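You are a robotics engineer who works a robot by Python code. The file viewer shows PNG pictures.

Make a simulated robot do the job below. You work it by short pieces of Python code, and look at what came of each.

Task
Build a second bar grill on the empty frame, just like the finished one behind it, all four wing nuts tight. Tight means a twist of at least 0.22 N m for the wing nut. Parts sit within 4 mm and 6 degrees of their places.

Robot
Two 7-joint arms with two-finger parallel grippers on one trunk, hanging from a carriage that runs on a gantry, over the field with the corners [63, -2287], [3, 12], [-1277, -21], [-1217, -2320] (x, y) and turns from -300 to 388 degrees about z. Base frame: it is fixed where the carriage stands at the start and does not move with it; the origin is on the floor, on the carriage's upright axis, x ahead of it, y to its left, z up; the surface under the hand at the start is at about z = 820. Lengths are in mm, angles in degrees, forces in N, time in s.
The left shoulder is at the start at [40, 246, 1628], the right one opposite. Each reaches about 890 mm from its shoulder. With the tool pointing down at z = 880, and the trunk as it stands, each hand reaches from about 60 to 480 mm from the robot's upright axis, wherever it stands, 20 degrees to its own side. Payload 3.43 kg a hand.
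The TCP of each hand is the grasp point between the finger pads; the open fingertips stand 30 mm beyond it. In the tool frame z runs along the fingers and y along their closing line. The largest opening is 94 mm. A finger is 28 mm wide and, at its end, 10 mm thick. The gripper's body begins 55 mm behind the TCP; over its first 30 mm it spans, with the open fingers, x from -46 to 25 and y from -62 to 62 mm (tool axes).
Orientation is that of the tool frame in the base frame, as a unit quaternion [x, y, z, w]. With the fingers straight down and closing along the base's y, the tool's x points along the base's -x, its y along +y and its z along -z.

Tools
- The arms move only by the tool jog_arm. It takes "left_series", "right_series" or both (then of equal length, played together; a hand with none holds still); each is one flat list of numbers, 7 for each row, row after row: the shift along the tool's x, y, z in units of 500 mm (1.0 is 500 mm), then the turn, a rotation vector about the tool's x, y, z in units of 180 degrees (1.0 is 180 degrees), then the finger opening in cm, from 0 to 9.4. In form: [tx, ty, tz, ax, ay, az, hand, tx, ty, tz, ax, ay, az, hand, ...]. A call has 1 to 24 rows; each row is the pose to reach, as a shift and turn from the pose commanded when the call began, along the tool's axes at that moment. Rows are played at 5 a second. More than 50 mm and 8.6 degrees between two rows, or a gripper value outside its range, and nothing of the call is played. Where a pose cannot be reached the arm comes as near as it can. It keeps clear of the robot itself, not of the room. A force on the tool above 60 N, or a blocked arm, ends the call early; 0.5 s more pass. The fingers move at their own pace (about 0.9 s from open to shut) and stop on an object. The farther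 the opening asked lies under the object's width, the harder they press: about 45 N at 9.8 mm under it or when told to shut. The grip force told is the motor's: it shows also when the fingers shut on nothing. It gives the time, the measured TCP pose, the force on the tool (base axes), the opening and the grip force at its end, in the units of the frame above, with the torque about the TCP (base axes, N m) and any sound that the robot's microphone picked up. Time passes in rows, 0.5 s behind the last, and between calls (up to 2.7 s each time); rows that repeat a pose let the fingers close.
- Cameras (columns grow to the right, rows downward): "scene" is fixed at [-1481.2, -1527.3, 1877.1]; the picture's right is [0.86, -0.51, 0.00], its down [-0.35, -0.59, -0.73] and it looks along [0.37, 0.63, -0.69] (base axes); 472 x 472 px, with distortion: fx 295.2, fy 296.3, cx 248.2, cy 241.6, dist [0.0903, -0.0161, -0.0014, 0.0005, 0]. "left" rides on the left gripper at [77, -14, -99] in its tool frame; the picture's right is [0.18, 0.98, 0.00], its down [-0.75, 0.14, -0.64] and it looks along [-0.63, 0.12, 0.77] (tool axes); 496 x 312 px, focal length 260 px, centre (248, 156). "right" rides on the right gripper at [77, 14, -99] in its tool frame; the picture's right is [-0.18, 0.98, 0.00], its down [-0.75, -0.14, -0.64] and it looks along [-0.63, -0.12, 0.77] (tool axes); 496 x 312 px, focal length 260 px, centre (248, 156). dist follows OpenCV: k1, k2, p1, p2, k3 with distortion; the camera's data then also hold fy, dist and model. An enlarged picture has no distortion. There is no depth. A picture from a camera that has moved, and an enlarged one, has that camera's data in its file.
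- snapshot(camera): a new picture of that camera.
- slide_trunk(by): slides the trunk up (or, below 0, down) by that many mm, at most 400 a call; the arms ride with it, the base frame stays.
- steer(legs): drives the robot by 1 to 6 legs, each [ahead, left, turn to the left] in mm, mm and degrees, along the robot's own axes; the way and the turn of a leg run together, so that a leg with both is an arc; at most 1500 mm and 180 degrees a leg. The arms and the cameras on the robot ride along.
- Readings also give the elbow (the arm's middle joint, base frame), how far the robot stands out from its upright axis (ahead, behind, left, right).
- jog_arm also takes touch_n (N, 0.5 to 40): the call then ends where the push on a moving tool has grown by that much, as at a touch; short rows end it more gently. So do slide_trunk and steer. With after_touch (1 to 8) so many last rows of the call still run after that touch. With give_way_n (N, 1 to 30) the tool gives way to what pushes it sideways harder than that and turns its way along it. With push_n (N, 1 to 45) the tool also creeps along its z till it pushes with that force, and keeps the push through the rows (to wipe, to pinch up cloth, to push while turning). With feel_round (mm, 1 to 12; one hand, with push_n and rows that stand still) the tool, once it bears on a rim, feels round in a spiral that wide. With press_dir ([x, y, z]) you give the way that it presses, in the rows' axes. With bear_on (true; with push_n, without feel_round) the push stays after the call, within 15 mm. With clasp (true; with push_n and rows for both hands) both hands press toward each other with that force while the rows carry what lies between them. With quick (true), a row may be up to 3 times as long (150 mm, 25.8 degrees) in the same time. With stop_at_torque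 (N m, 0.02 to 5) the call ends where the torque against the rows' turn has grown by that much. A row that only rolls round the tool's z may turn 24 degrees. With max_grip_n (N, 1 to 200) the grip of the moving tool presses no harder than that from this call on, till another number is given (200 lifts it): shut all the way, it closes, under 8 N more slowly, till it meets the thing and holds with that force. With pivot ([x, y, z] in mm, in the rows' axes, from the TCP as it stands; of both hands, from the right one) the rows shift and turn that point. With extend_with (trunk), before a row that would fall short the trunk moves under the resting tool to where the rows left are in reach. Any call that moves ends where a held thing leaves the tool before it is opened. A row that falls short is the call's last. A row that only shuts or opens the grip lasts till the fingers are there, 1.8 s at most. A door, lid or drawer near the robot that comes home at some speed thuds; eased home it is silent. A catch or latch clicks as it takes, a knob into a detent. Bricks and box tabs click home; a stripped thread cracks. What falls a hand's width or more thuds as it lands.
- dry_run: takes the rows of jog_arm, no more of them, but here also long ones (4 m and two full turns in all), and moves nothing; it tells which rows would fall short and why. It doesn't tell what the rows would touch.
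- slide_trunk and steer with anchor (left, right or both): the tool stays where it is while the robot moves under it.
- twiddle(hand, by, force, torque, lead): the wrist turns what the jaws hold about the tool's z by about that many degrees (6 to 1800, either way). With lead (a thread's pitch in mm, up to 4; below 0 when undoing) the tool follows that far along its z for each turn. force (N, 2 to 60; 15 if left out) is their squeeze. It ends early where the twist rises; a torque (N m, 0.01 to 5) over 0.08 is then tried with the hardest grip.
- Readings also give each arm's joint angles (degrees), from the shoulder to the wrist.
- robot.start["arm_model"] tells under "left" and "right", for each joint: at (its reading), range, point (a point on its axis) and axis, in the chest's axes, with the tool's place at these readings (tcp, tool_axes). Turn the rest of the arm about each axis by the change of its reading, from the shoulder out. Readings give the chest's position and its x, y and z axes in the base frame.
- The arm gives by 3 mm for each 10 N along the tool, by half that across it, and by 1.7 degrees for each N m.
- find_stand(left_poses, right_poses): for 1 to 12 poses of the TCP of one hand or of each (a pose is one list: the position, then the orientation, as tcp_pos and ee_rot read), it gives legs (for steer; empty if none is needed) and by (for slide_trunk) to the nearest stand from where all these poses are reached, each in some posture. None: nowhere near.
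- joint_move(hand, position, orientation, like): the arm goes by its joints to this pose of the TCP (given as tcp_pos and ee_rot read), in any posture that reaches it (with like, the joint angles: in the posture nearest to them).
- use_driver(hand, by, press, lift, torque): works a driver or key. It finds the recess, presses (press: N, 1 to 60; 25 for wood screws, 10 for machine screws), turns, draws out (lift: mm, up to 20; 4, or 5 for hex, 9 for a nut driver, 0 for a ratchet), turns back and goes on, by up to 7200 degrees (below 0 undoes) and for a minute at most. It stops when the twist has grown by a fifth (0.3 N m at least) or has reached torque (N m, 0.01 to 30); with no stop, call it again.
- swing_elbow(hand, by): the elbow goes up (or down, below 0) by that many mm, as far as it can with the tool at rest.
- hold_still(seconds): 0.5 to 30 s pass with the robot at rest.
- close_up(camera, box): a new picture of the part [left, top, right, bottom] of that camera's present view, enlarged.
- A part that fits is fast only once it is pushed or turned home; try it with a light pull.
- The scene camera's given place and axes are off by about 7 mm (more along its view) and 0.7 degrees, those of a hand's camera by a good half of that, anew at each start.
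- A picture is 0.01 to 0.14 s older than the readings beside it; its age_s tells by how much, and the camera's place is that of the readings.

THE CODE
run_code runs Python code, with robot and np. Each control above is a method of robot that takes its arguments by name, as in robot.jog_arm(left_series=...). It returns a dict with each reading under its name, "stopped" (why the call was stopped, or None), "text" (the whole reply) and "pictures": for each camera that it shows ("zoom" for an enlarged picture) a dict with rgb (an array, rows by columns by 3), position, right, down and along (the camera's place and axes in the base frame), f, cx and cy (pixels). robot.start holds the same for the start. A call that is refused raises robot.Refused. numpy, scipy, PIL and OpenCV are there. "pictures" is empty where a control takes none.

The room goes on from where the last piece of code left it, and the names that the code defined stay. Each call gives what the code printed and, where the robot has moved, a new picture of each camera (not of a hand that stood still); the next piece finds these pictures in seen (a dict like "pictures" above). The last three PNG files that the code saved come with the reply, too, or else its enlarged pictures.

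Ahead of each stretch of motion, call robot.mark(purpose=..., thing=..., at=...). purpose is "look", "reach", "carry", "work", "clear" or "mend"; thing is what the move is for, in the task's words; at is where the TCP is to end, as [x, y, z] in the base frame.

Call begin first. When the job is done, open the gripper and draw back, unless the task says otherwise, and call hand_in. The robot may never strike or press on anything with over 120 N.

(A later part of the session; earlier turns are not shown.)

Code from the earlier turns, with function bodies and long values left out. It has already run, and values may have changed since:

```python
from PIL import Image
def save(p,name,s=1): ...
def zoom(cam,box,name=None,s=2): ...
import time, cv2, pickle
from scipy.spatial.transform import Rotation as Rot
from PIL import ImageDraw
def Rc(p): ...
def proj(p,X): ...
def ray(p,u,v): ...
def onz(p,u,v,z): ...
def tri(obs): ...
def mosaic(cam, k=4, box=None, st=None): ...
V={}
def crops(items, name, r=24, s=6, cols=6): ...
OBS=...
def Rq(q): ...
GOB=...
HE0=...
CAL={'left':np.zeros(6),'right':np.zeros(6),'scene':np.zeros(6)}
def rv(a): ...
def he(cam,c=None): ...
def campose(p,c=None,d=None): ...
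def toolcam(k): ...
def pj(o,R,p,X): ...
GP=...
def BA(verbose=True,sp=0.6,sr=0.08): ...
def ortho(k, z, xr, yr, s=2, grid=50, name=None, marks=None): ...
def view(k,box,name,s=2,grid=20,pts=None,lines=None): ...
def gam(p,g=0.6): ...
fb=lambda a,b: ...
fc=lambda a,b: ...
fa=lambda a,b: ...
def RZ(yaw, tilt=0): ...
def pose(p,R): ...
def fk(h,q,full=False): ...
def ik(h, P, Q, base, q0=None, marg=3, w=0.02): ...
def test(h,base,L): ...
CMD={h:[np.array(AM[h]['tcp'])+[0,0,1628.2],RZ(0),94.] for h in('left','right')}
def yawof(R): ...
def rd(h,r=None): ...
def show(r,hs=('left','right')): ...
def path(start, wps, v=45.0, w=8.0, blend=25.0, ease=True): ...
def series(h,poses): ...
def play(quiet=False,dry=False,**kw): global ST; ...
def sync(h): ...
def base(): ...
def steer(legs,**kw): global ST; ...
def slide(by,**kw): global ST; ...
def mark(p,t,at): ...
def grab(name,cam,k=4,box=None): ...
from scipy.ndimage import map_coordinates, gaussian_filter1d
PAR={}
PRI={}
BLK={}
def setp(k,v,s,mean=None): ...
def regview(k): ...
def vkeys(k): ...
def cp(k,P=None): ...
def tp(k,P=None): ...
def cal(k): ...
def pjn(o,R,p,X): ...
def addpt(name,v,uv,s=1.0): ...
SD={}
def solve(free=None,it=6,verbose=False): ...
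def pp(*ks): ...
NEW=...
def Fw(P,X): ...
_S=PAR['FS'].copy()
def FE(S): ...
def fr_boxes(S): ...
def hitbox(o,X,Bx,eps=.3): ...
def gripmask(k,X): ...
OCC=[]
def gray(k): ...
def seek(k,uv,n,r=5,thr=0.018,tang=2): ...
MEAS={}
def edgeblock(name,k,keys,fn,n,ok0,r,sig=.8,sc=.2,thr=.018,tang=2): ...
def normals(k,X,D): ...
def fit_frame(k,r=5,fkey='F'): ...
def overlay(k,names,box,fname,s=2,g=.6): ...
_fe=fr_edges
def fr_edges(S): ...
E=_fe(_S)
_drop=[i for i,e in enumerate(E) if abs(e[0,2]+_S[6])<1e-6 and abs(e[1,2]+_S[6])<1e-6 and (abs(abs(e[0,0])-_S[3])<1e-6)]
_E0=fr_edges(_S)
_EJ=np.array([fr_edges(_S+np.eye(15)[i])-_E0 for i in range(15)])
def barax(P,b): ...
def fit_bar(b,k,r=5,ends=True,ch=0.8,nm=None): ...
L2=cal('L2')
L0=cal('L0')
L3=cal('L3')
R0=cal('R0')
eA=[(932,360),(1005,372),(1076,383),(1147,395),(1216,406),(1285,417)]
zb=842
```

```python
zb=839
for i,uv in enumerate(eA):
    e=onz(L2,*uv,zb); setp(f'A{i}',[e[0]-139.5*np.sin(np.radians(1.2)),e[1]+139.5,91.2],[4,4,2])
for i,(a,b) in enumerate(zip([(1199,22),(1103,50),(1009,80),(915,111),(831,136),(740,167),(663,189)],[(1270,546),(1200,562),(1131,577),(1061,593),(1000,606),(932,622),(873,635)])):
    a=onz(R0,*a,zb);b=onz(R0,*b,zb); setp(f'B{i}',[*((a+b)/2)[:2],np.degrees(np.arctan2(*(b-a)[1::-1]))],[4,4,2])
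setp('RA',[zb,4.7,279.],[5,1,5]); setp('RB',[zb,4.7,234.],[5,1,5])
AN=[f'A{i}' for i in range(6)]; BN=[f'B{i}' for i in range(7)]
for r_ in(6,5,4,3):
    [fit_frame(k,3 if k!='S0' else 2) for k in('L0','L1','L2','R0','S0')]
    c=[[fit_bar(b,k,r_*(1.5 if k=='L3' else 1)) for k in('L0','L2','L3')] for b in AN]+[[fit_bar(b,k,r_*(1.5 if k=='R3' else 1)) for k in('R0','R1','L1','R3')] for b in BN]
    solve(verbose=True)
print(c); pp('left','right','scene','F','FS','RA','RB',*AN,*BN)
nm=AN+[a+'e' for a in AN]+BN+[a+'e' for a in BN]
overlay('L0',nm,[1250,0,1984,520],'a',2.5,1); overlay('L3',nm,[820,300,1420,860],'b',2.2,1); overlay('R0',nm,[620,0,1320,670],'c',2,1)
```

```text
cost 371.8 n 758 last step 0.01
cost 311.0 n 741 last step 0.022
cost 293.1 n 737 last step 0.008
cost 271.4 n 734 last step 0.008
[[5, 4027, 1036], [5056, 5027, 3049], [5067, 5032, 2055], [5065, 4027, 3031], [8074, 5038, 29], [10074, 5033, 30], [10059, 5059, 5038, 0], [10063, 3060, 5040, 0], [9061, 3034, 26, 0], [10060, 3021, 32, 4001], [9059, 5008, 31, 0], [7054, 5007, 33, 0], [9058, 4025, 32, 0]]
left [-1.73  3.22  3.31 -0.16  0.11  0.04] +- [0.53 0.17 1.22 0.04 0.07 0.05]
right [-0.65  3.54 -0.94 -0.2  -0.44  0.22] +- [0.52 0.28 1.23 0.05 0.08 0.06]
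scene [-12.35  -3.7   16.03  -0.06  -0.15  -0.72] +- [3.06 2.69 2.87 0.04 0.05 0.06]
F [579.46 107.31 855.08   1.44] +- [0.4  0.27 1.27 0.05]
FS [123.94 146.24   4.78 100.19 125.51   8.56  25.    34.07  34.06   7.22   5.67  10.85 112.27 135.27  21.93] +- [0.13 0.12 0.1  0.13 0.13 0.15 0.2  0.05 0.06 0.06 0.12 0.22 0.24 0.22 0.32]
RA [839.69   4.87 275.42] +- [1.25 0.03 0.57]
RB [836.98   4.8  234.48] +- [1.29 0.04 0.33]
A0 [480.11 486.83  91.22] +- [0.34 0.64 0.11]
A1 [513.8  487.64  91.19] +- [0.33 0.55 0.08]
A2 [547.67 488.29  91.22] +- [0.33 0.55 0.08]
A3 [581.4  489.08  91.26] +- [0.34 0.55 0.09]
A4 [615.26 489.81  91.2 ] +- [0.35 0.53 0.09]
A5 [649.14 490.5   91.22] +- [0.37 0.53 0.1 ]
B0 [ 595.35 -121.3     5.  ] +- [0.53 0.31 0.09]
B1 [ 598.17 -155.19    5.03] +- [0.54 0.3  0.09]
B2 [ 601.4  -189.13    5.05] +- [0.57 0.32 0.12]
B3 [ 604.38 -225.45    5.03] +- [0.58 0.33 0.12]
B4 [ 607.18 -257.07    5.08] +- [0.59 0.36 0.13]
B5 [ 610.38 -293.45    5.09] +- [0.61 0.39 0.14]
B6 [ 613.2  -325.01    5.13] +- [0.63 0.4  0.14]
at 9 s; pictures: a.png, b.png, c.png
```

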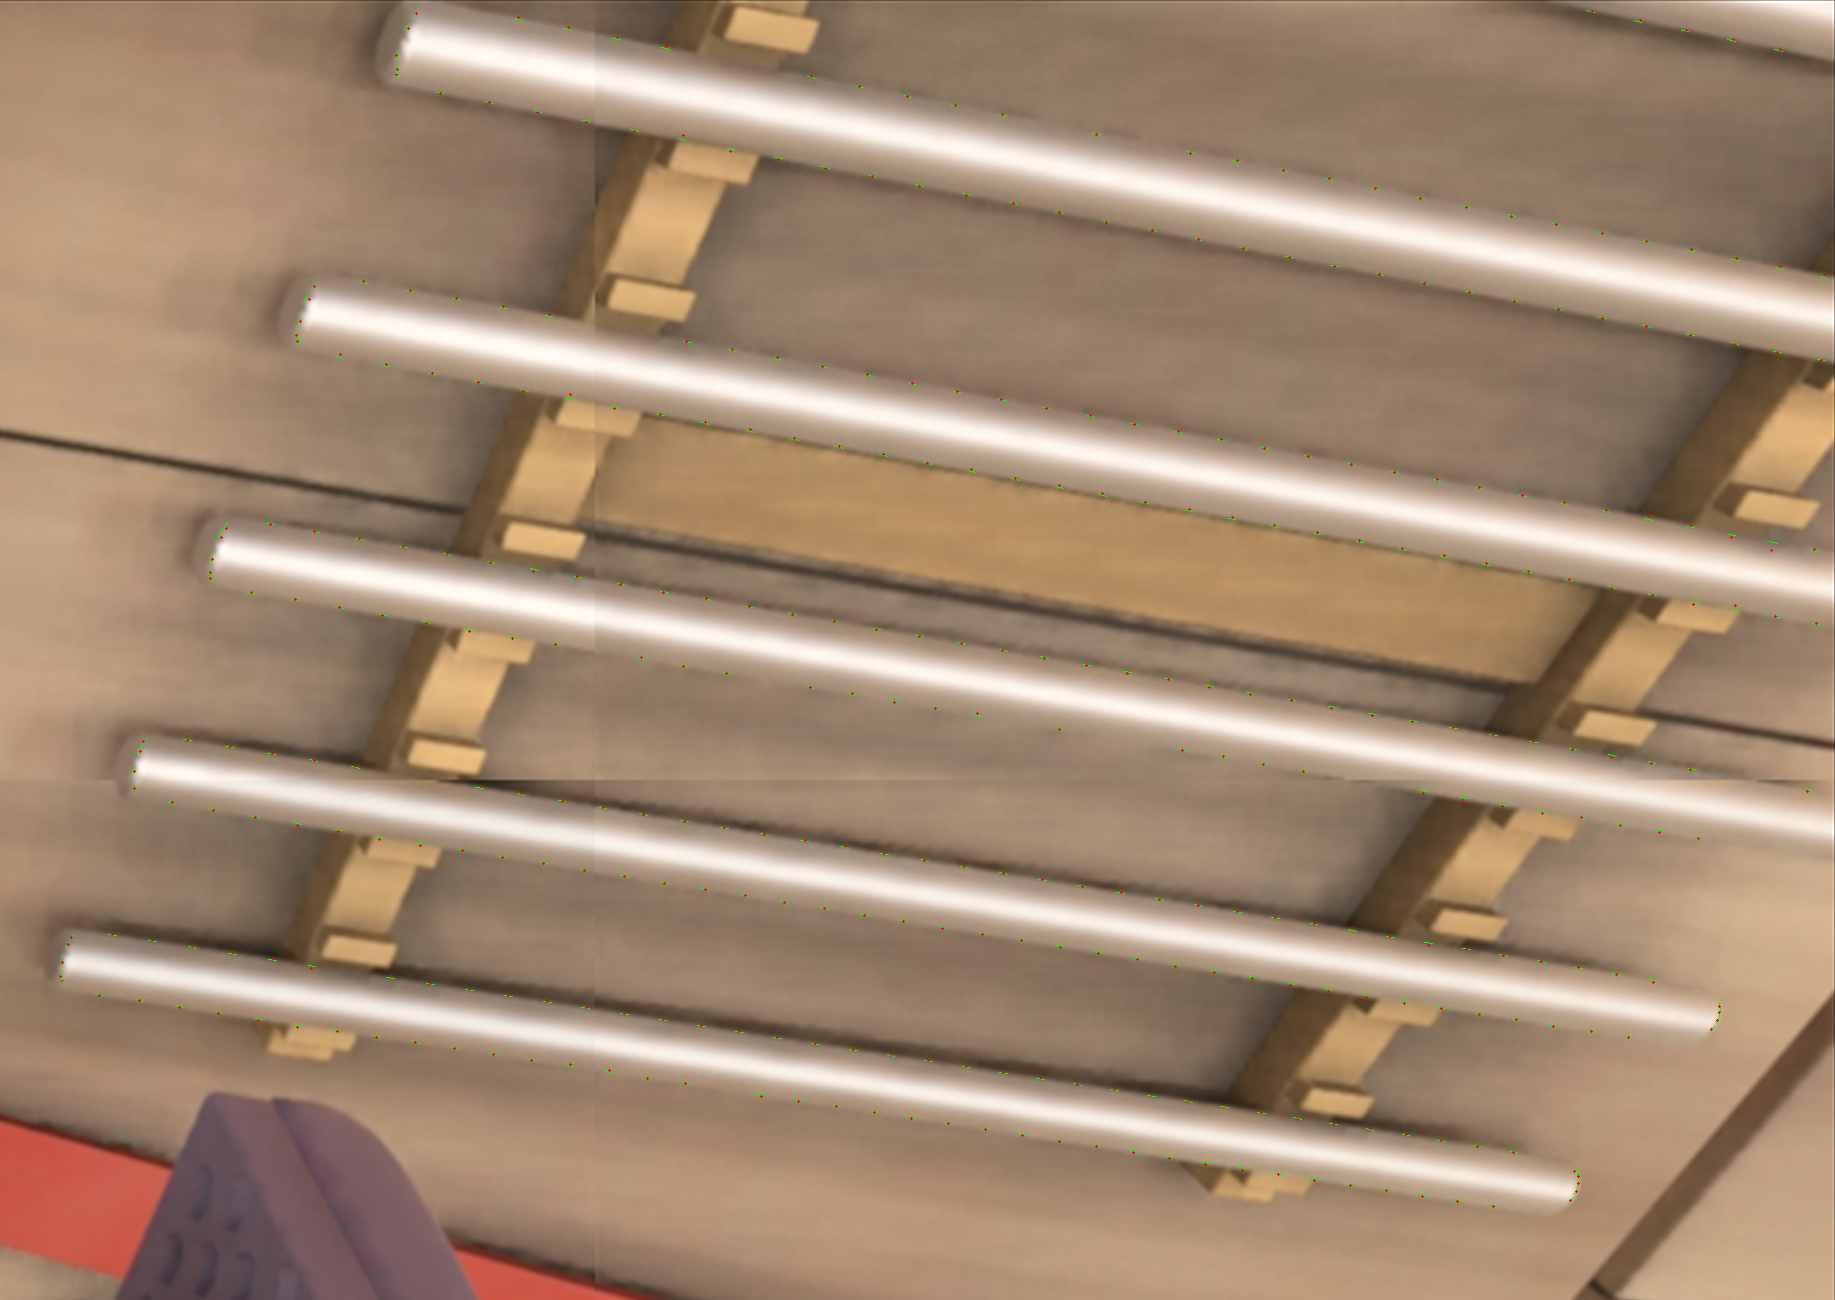

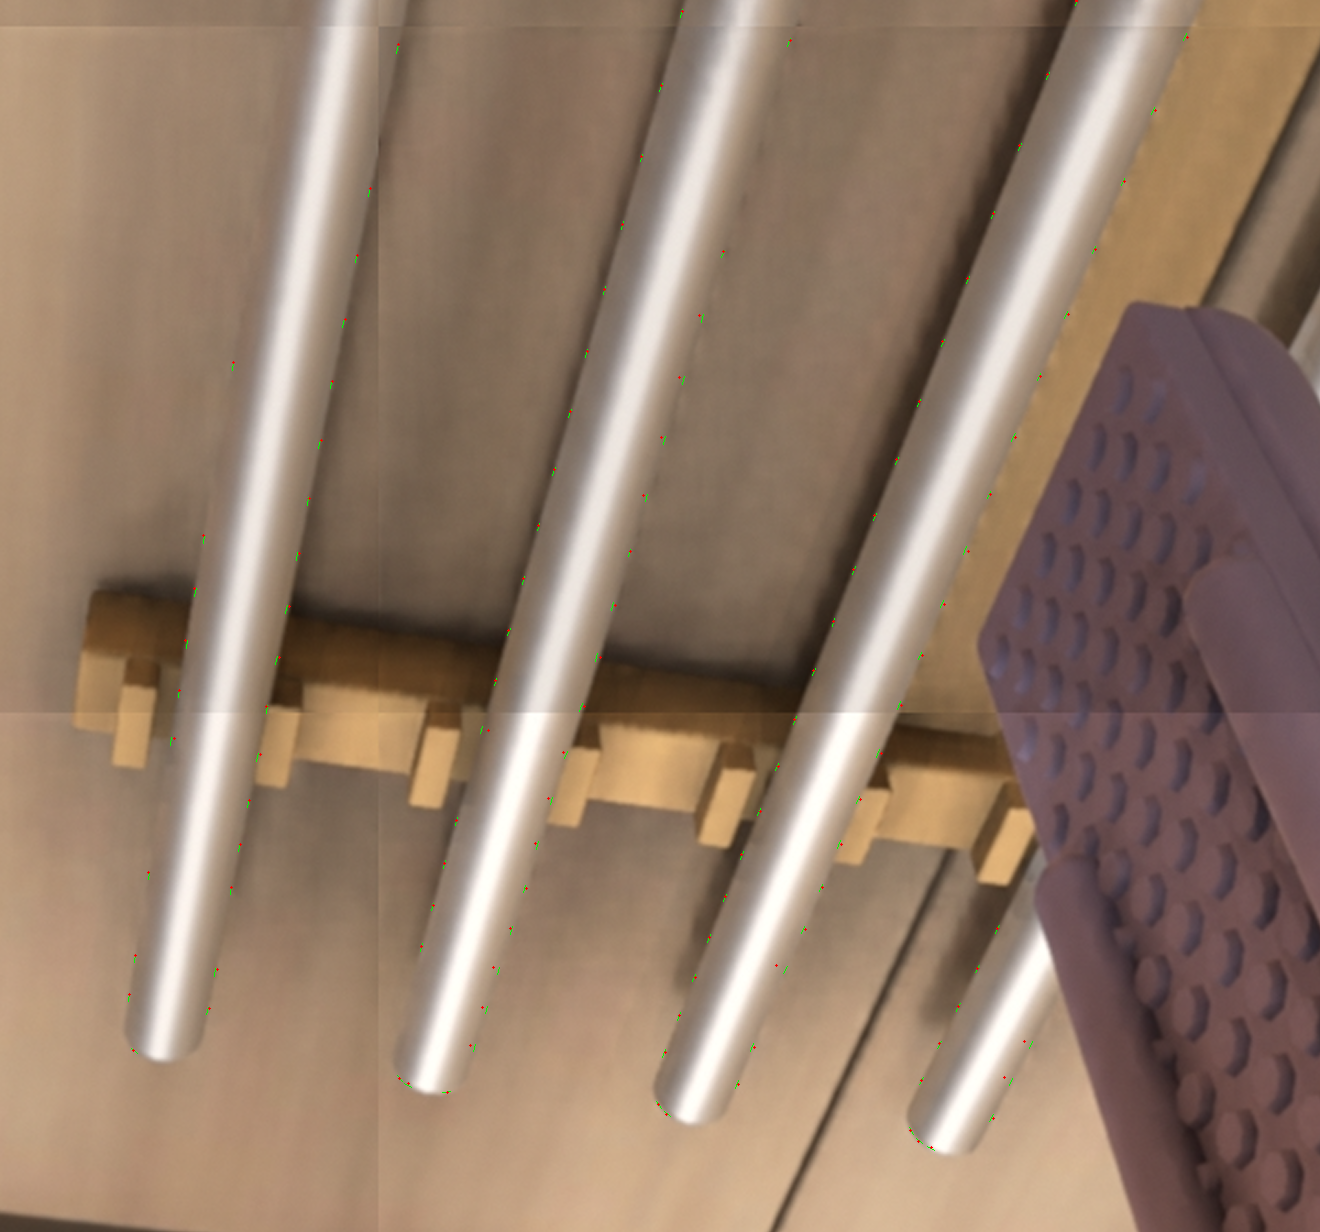

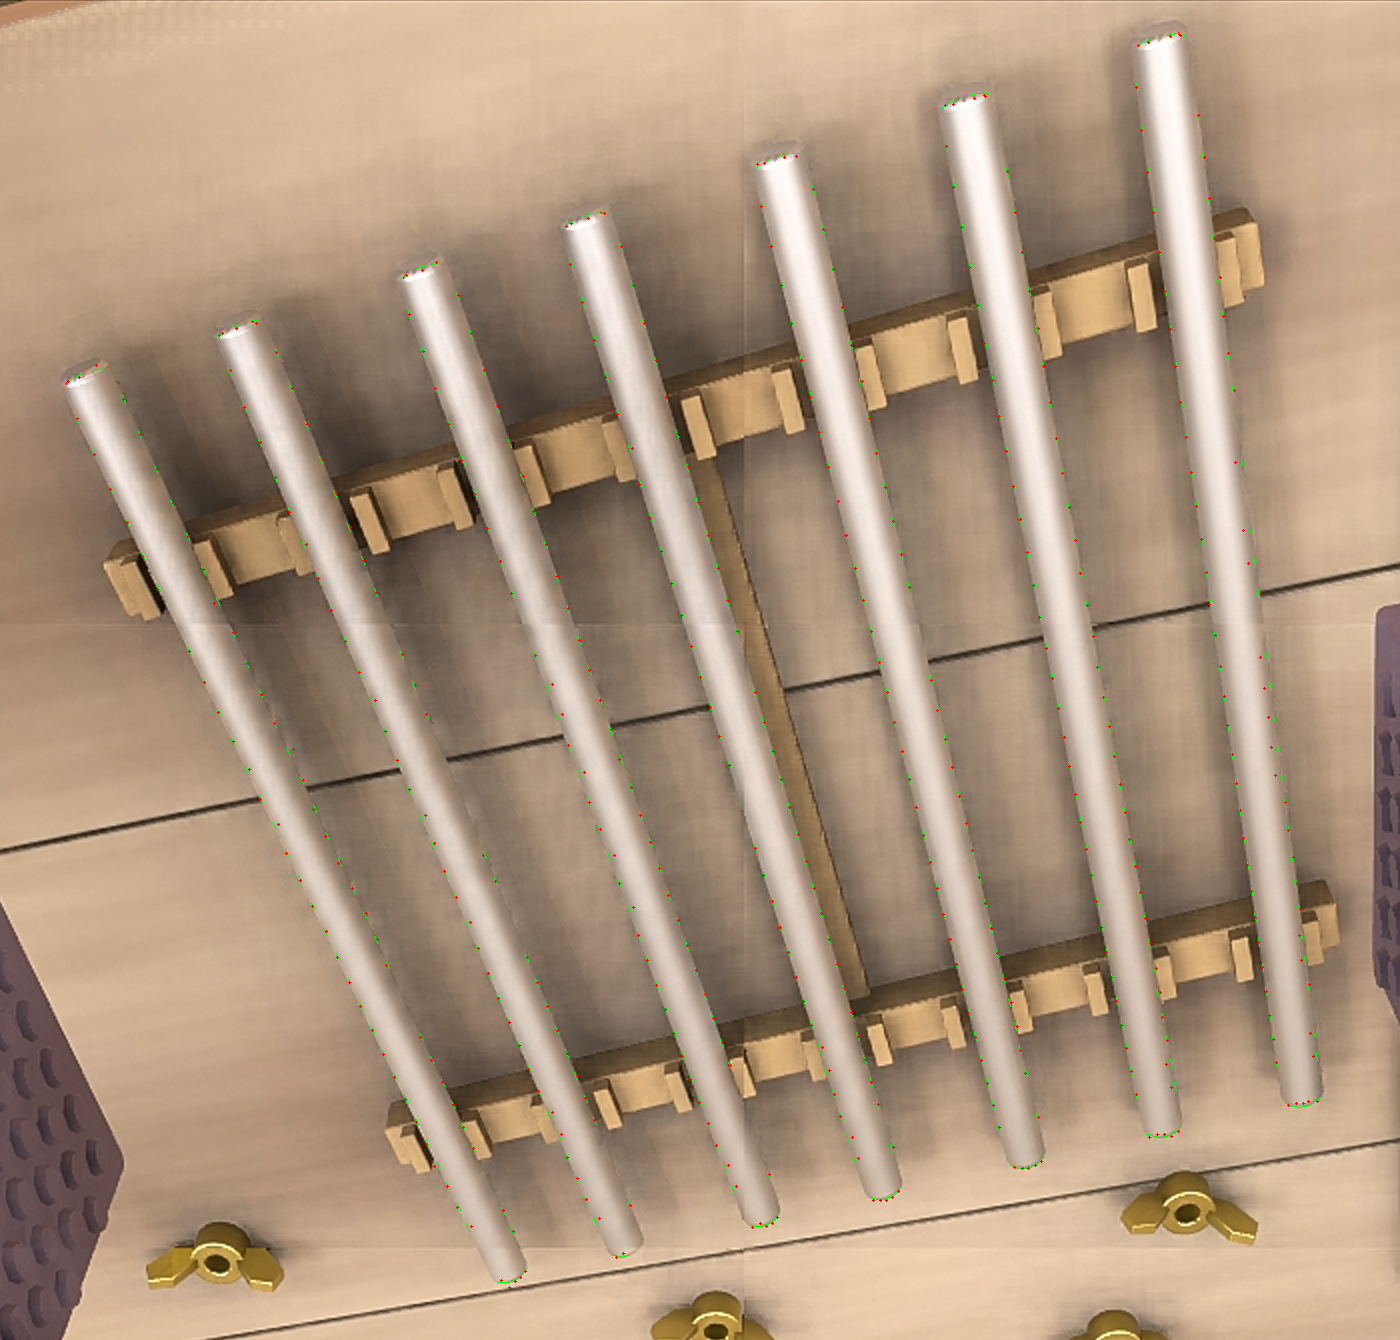

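```python
def fit_bar(b,k,r=5,ends=True,ch=0.8,nm=None,vis=None):
    nm=nm or b
    regview(k); c,d,rad,L=barax(PAR,b); o,R=cp(k); ts=np.arange(-L/2+6,L/2-5,7.)
    vis=vis or (lambda X:np.ones(len(X),bool))
    e1=np.cross([0,0,1.],d); e2=np.array([0,0,1.]); w=o-c; ph=np.arctan2(w@e2,w@e1); al=np.arccos(rad/np.hypot(w@e1,w@e2))
    def mk(T,PH,DR,DL):
        def fn(P):
            c,d,rad,L=barax(P,b); e1=np.cross([0,0,1.],d)
            return c+(T*L/2+DL)[:,None]*d+((rad+DR)*np.cos(PH))[:,None]*e1+((rad+DR)*np.sin(PH))[:,None]*e2
        return fn
    T=np.r_[ts,ts]/(L/2); PH=np.r_[np.full(len(ts),ph+al),np.full(len(ts),ph-al)]; fn=mk(T,PH,0*T,0*T); X=fn(PAR)
    n,front=normals(k,X,np.tile(d,(len(X),1))); cnt=edgeblock(nm,k,[b,'R'+b[0]],fn,n,front&~gripmask(k,X)&vis(X),r,sig=1.,sc=.12)
    if ends:
        TT=[];PP=[];DR=[];DL=[];N=[]; a=np.linspace(0,2*np.pi,90,endpoint=False)
        for e in(-1,1):
            cand=(np.full(180,e*1.),np.r_[a,a],np.r_[0*a,0*a-ch],np.r_[0*a-e*ch,0*a]); uv=pjn(o,R,V[k],mk(*cand)(PAR))
            t=pjn(o,R,V[k],c+d*e*(L/2+1))-pjn(o,R,V[k],c+d*e*L/2); t/=np.linalg.norm(t); facing=(o-c)@d*e>L/2
            for an in(-20,-10,0,10,20):
                nn=rv([0,0,an])[:2,:2]@t; i=90+(uv[90:]@nn).argmin() if facing else (uv@nn).argmax()
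                TT.append(cand[0][i]);PP.append(cand[1][i]);DR.append(cand[2][i]);DL.append(cand[3][i]);N.append(nn)
        fn=mk(*map(np.array,(TT,PP,DR,DL))); X=fn(PAR)
        cnt+=1000*edgeblock(nm+'e',k,[b,'R'+b[0]],fn,np.array(N),((X-o)@R[:,2]>30)&~gripmask(k,X)&vis(X),r,sig=1.,sc=.3,tang=1)
    return int(cnt)
BLK['samez']=(['RA','RB'],lambda P:np.array([(P['RA'][0]-P['RB'][0])/.2,(P['RA'][1]-P['RB'][1])/.05]))
BLK['pitch']=(['FS'],lambda P:np.array([(P['FS'][7]-34)/.03,(P['FS'][8]-34)/.03]))
for r_ in(8,7,5,4,3):
    [fit_frame(k,3 if k!='S0' else 2) for k in('L0','L1','L2','R0','S0')]
    c=[[fit_bar(b,k,min(r_,4) if k!='L3' else r_*1.3) for k in('L0','L2','L3')] for b in AN]+[[fit_bar(b,k,r_*1.5 if k=='R3' else min(r_,4)) for k in('R0','R1','L1','R3')] for b in BN]
    solve(verbose=True)
print(c); pp('left','right','scene','F','FS','RA','RB',*AN,*BN,*[k for k in PAR if k[0]=='d'],'ptc','pnutA','ph1n','ph1f','ps2a','ps1a')
overlay('L2',nm,[900,250,1400,450],'a',3.5,1); overlay('L3',nm,[850,700,1350,860],'b',3.5,1); overlay('R3',nm,[1700,500,1984,1120],'c',2,1)
```

```text
cost 272.5 n 719 last step 0.048
cost 263.1 n 724 last step 0.03
cost 262.8 n 726 last step 0.004
cost 258.1 n 723 last step 0.009
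cost 242.7 n 720 last step 0.003
[[5, 5027, 1035], [5057, 5029, 1047], [5067, 5032, 2053], [5068, 5026, 3031], [9074, 5039, 29], [10076, 5034, 28], [10057, 5059, 5035, 0], [10063, 5058, 5040, 0], [10059, 5032, 27, 0], [10060, 5020, 32, 2001], [10059, 5008, 31, 0], [8053, 5007, 33, 0], [10057, 2025, 31, 0]]
left [-2.16  3.24  3.69 -0.16  0.09 -0.  ] +- [0.51 0.17 1.23 0.04 0.07 0.05]
right [-1.03  3.31 -0.56 -0.23 -0.47  0.12] +- [0.51 0.27 1.24 0.05 0.08 0.06]
scene [-8.58 -5.32 14.01 -0.02 -0.17 -0.66] +- [2.94 2.64 2.86 0.04 0.05 0.06]
F [579.83 107.19 855.53   1.51] +- [0.39 0.26 1.28 0.05]
FS [123.79 146.09   4.79 100.06 125.38   8.56  24.96  34.01  34.     7.22   5.67  10.82 112.12 135.13  21.92] +- [0.12 0.11 0.1  0.12 0.12 0.14 0.2  0.03 0.03 0.06 0.12 0.22 0.23 0.22 0.32]
RA [837.54   4.86 279.53] +- [1.25 0.03 0.58]
RB [837.65   4.82 234.86] +- [1.26 0.03 0.31]
A0 [480.24 487.06  91.27] +- [0.34 0.62 0.12]
A1 [514.12 487.54  91.22] +- [0.33 0.56 0.09]
A2 [548.17 488.6   91.25] +- [0.33 0.55 0.08]
A3 [582.07 489.28  91.31] +- [0.34 0.54 0.09]
A4 [616.14 489.98  91.27] +- [0.35 0.52 0.09]
A5 [650.19 490.72  91.25] +- [0.37 0.53 0.1 ]
B0 [ 594.96 -121.17    5.12] +- [0.51 0.3  0.1 ]
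B1 [ 598.17 -154.99    5.14] +- [0.52 0.3  0.09]
B2 [ 601.35 -188.86    5.18] +- [0.55 0.31 0.12]
B3 [ 604.65 -225.06    5.16] +- [0.56 0.33 0.12]
B4 [ 607.33 -256.58    5.25] +- [0.58 0.35 0.14]
B5 [ 610.56 -292.87    5.21] +- [0.6  0.38 0.14]
B6 [ 613.12 -324.4     5.27] +- [0.63 0.39 0.14]
dL0 [-1.1  -0.17 -0.1  -0.02 -0.05  0.01] +- [0.3  0.33 0.27 0.05 0.06 0.04]
dR0 [ 0.01 -0.03  0.47 -0.    0.03 -0.02] +- [0.3  0.29 0.29 0.05 0.06 0.05]
dL1 [-0.41  0.49  0.77  0.06 -0.03  0.04] +- [0.3  0.29 0.23 0.05 0.06 0.05]
dR1 [-0.01  0.32  0.38  0.07 -0.11  0.01] +- [0.32 0.33 0.34 0.06 0.06 0.06]
dL2 [ 0.09 -0.4  -0.41 -0.03  0.04  0.09] +- [0.31 0.34 0.34 0.06 0.05 0.05]
dL3 [-0.46 -0.03  0.52 -0.04 -0.06 -0.05] +- [0.3  0.35 0.3  0.07 0.07 0.06]
dR3 [-0.28 -0.7   0.19  0.01 -0.03  0.02] +- [0.34 0.33 0.31 0.07 0.08 0.07]
ptc [ 445.55 -456.71  819.53] +- [0.65 0.55 1.36]
pnutA [ 751.03 -138.88  830.25] +- [0.67 0.39 1.35]
ph1n [557.08 -69.14 825.52] +- [0.7  0.55 1.53]
ph1f [781.63 -70.55 824.75] +- [0.68 0.38 1.35]
ps2a [995.74 394.84 825.23] +- [0.84 0.54 1.45]
ps1a [697.98 313.36 826.  ] +- [0.64 0.63 1.52]
at 9 s; pictures: a.png, b.png, c.png
```

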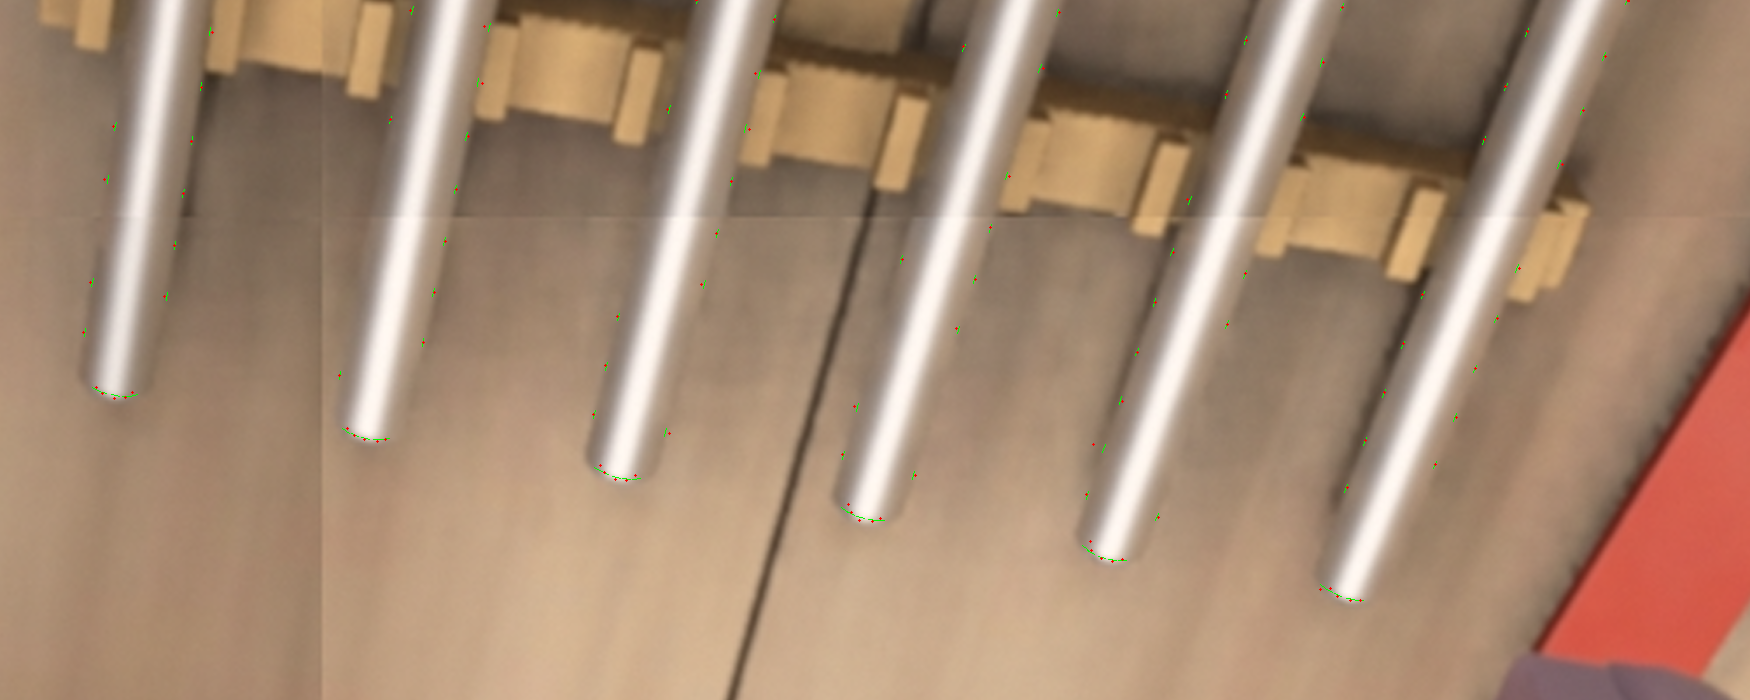

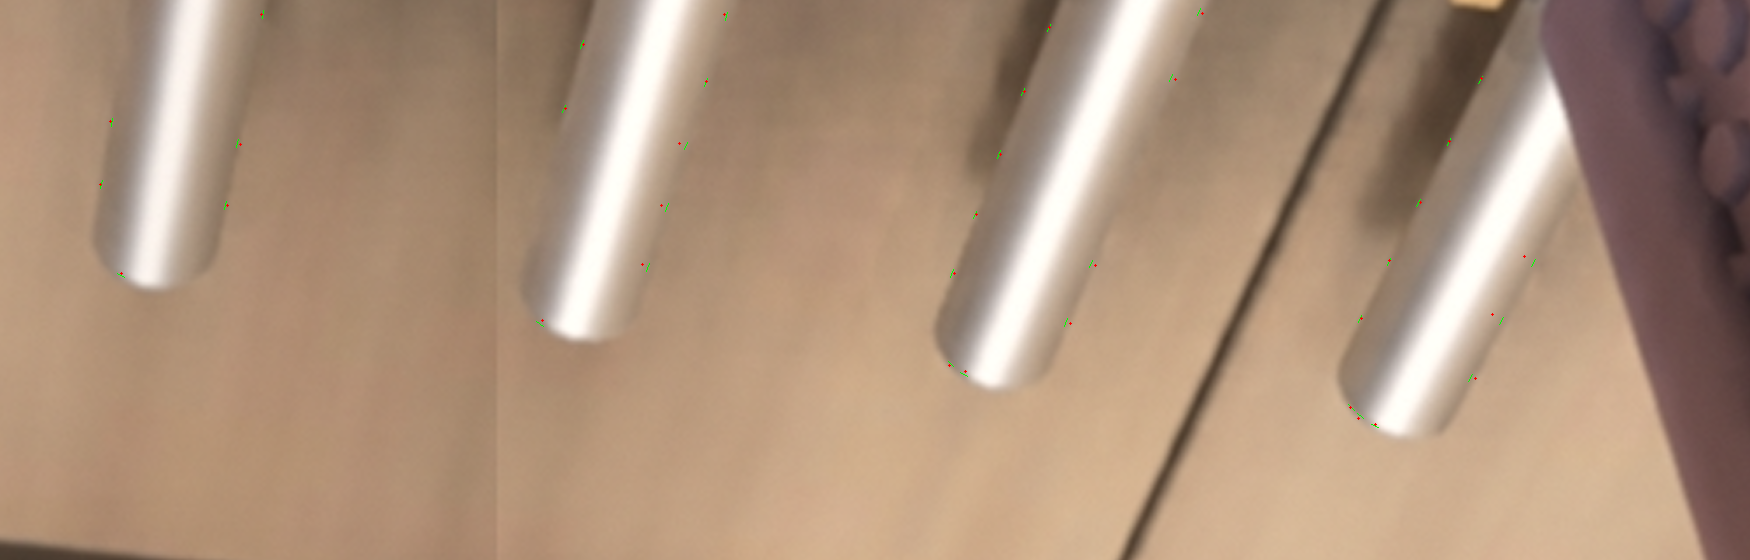

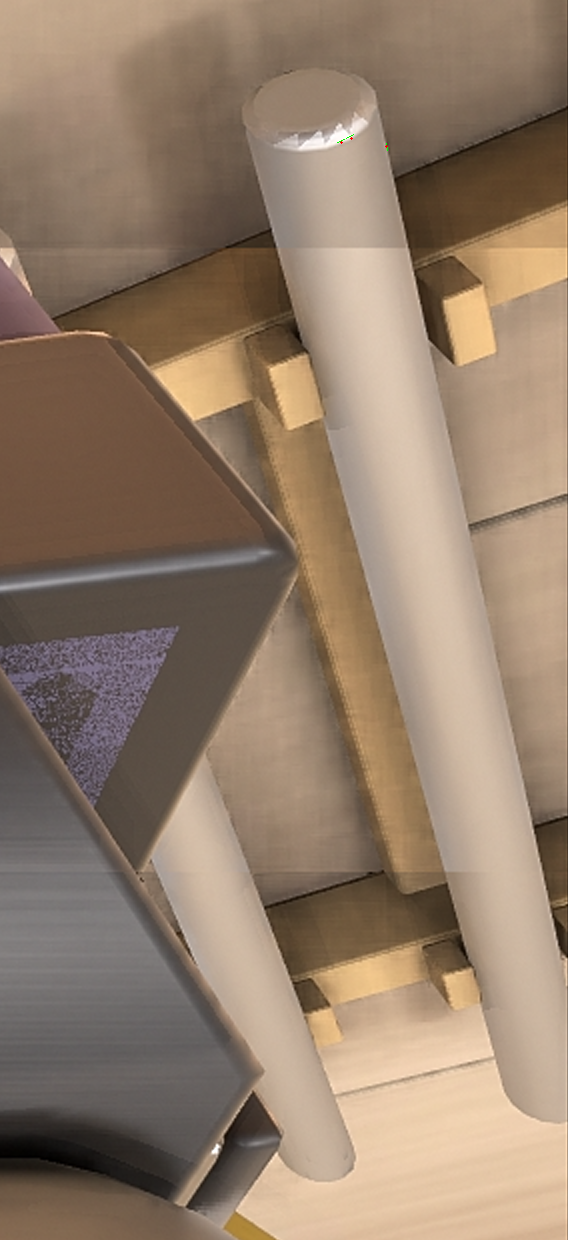

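```python
def gripmask(k,X):
    p=V[k]
    if p['cam']=='scene': return np.zeros(len(X),bool)
    T,R=tp(k); o=he(p['cam'])[0]; w=p['w']/2
    Bx=np.array([[(-16,w-1,-60),(16,w+14,32)],[(-16,-w-14,-60),(16,-w+1,32)],[(-16,w,-60),(16,w+24,12)],[(-16,-w-24,-60),(16,-w,12)],[(-46,-52,-100),(24.5,52,-58)],[(-18,-w-26,-70),(18,-w,-47)],[(-18,w,-70),(18,w+26,-47)]],float)
    return hitbox(o,(X-T)@R,Bx,0)
def maskview(k,name):
    p=cal(k); u,v=np.meshgrid(np.arange(0,1984,8)+4.,np.arange(0,1248,8)+4.); d=np.stack([(u-p['cx'])/p['f'],(v-p['cy'])/p['f'],1+0*u],-1)@Rc(p).T
    m=gripmask(k,(p['position']+d*400).reshape(-1,3)).reshape(u.shape); im=cv2.resize(p['rgb'],(992,624)); m=cv2.resize(m.astype('u1'),(992,624),interpolation=0); im[m>0,1]=np.minimum(im[m>0,1].astype(int)+50,255); Image.fromarray(im).save(name+'.png')
maskview('L3','a')
for r_ in(5,3):
    c=[[fit_bar(b,k,r_*1.3) for k in('L3',)] for b in AN]; [fit_frame(k,3) for k in('L0','L1','L2','R0')]; solve(verbose=True)
print(c); pp('left','F','RA',*AN)
def settle(h,k):
    CMD[h][0],CMD[h][1]=tp(k)
print(CMD['left'][0],tp('L3')[0],yawof(tp('L3')[1]))
def barpose(b,below):
    c,d,r,L=barax(PAR,b); return c+[0,0,30-below], RZ(PAR[b][2]-180 if b[0]=='A' else PAR[b][2])
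P,R=barpose('A0',7)
mark('reach','long bar',P)
pl=path(CMD['left'],[(P+[0,0,25],R,22),(P,R,22,15)],blend=10)
r=play(left=pl)
grab('L4','left'); save(V['L4'],'b.png')
```

```text
cost 256.8 n 748 last step 0.009
cost 255.2 n 748 last step 0.007
[[5035], [5048], [5053], [5032], [30], [30]]
left [-2.05  3.24  3.64 -0.16  0.08  0.  ] +- [0.49 0.16 1.22 0.04 0.06 0.05]
F [579.75 107.17 855.69   1.51] +- [0.38 0.26 1.26 0.05]
RA [837.63   4.86 279.51] +- [1.24 0.03 0.58]
A0 [480.19 486.93  91.26] +- [0.34 0.57 0.11]
A1 [514.07 487.48  91.22] +- [0.32 0.54 0.09]
A2 [548.12 488.51  91.25] +- [0.32 0.54 0.08]
A3 [582.01 489.28  91.32] +- [0.33 0.53 0.09]
A4 [616.08 489.91  91.27] +- [0.34 0.52 0.09]
A5 [650.12 490.66  91.25] +- [0.36 0.52 0.1 ]
[478. 488. 935.] [478.01 488.35 936.33] -88.92453717684376
t 10.1 stopped: None
  left [481.4 486.1 862.5] yaw -89.03 d_cmd [ 1.21 -0.83  1.87] [ 0.08 -0.08 -0.29] F [1.0, -0.2, 0.5] T [-0.01, 0.01, 0.02] w 22.4 g 0.0 q [   6.    8.   60.   86.  -14.  -95. -116.]
  | left joints allow a turn about the tool's z of: [110.0, -360.0]
at 10 s; pictures: scene, left, a.png, b.png
```

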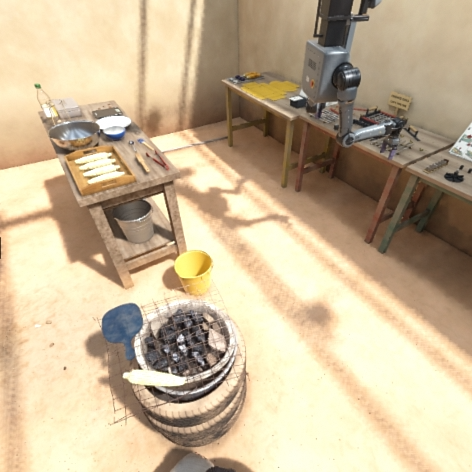

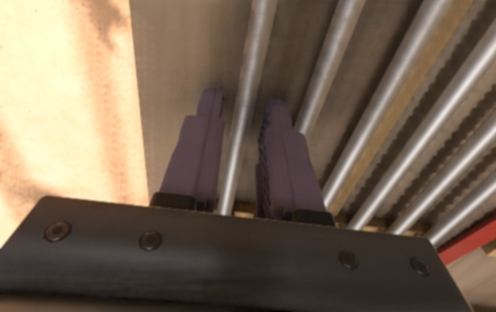

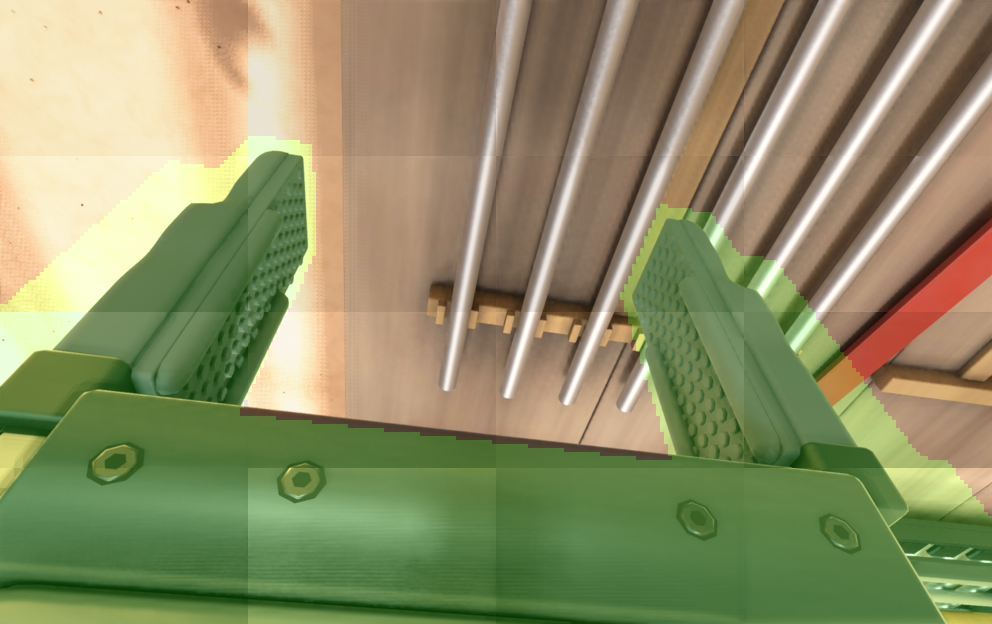

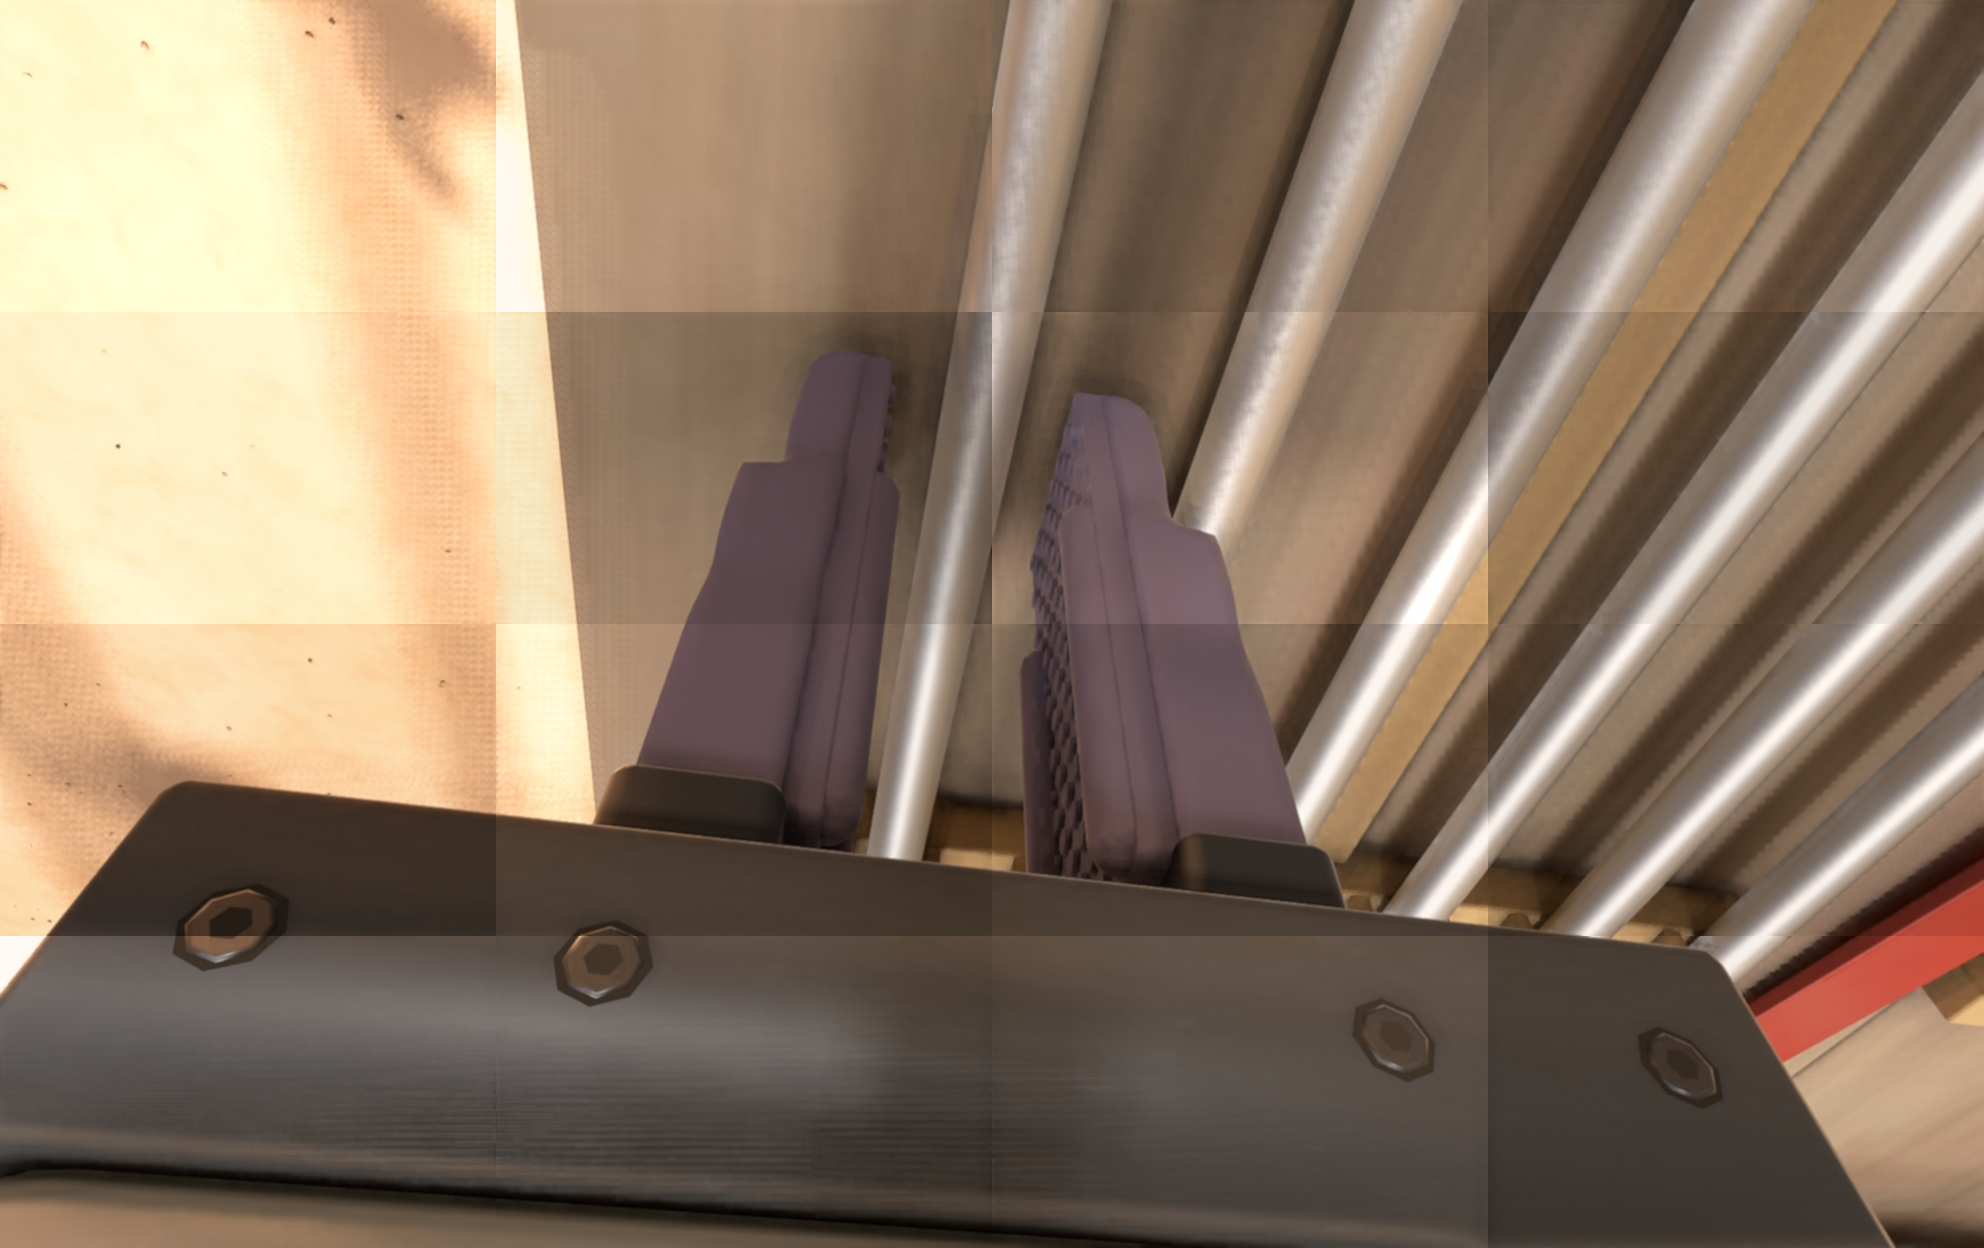

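```python
def gripmask(k,X):
    p=V[k]
    if p['cam']=='scene': return np.zeros(len(X),bool)
    T,R=tp(k); o=he(p['cam'])[0]; w=p['w']/2
    Bx=np.array([[(-15,w-.5,-60),(15,w+13,31.5)],[(-15,-w-13,-60),(15,-w+.5,31.5)],[(-15,w,-60),(15,w+20,11)],[(-15,-w-20,-60),(15,-w,11)],[(-46,-52,-100),(24.5,52,-55.5)],[(-18,-w-24,-70),(18,-w,-47)],[(-18,w,-70),(18,w+24,-47)]],float)
    return hitbox(o,(X-T)@R,Bx,0)
def fit_line(name,k,keys,ends,r=4,step=3.,vis=None,sc=.15,sig=1.,thr=.018):
    regview(k); E=np.array(ends(PAR)); ei=[];tt=[]
    for i,e in enumerate(E):
        L=np.linalg.norm(e[1]-e[0]); n=max(1,int(L/step))
        for t in (np.arange(n)+.5)/n: ei.append(i);tt.append(t)
    ei=np.array(ei);tt=np.array(tt)[:,None]
    fn=lambda P:(lambda E:E[ei,0]*(1-tt)+E[ei,1]*tt)(np.array(ends(P))); X=fn(PAR); D=E[ei,1]-E[ei,0]; D/=np.linalg.norm(D,axis=1)[:,None]
    n,front=normals(k,X,D); ok=front&~gripmask(k,X)
    if vis: ok&=vis(X)
    return int(edgeblock(name,k,keys,fn,n,ok,r,sig=sig,sc=sc,thr=thr))
print(tri([(cal('L3'),857,594),(cal('L2'),914,234)]),tri([(cal('L3'),854,630),(cal('L2'),912,257)]))
setp('KA',[565.,405.,832.7,1.26,12.],[.01,4,2,.5,2])
def railA(P):
    x,y,z,a,w=P['KA']; R=rv([0,0,a]); E=[]
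    for j in range(5):
        u=(j-2)*34
        for v in(0,-w): E.append([R@[u-5,v,0]+[x,y,z],R@[u+5,v,0]+[x,y,z]])
    return E
print(onz(cal('L3'),985,613,832.7),onz(cal('L3'),985,647,832.7))
regview('L4')
view(gam(V['L4']),[800,740,1800,980],'a',1.9,50,pts=proj(cal('L4'),np.array(railA(PAR)).reshape(-1,3)))
view(gam(V['L3']),[840,550,1300,720],'b',3,50,pts=proj(cal('L3'),np.array(railA(PAR)).reshape(-1,3)))
```

```text
(array([465.94, 398.09, 826.76]), [0.12, 0.12]) (array([466.6 , 389.39, 830.5 ]), [0.12, 0.12])
[497.53 403.25 832.7 ] [499.74 392.3  832.7 ]
at 10 s; pictures: a.png, b.png
```

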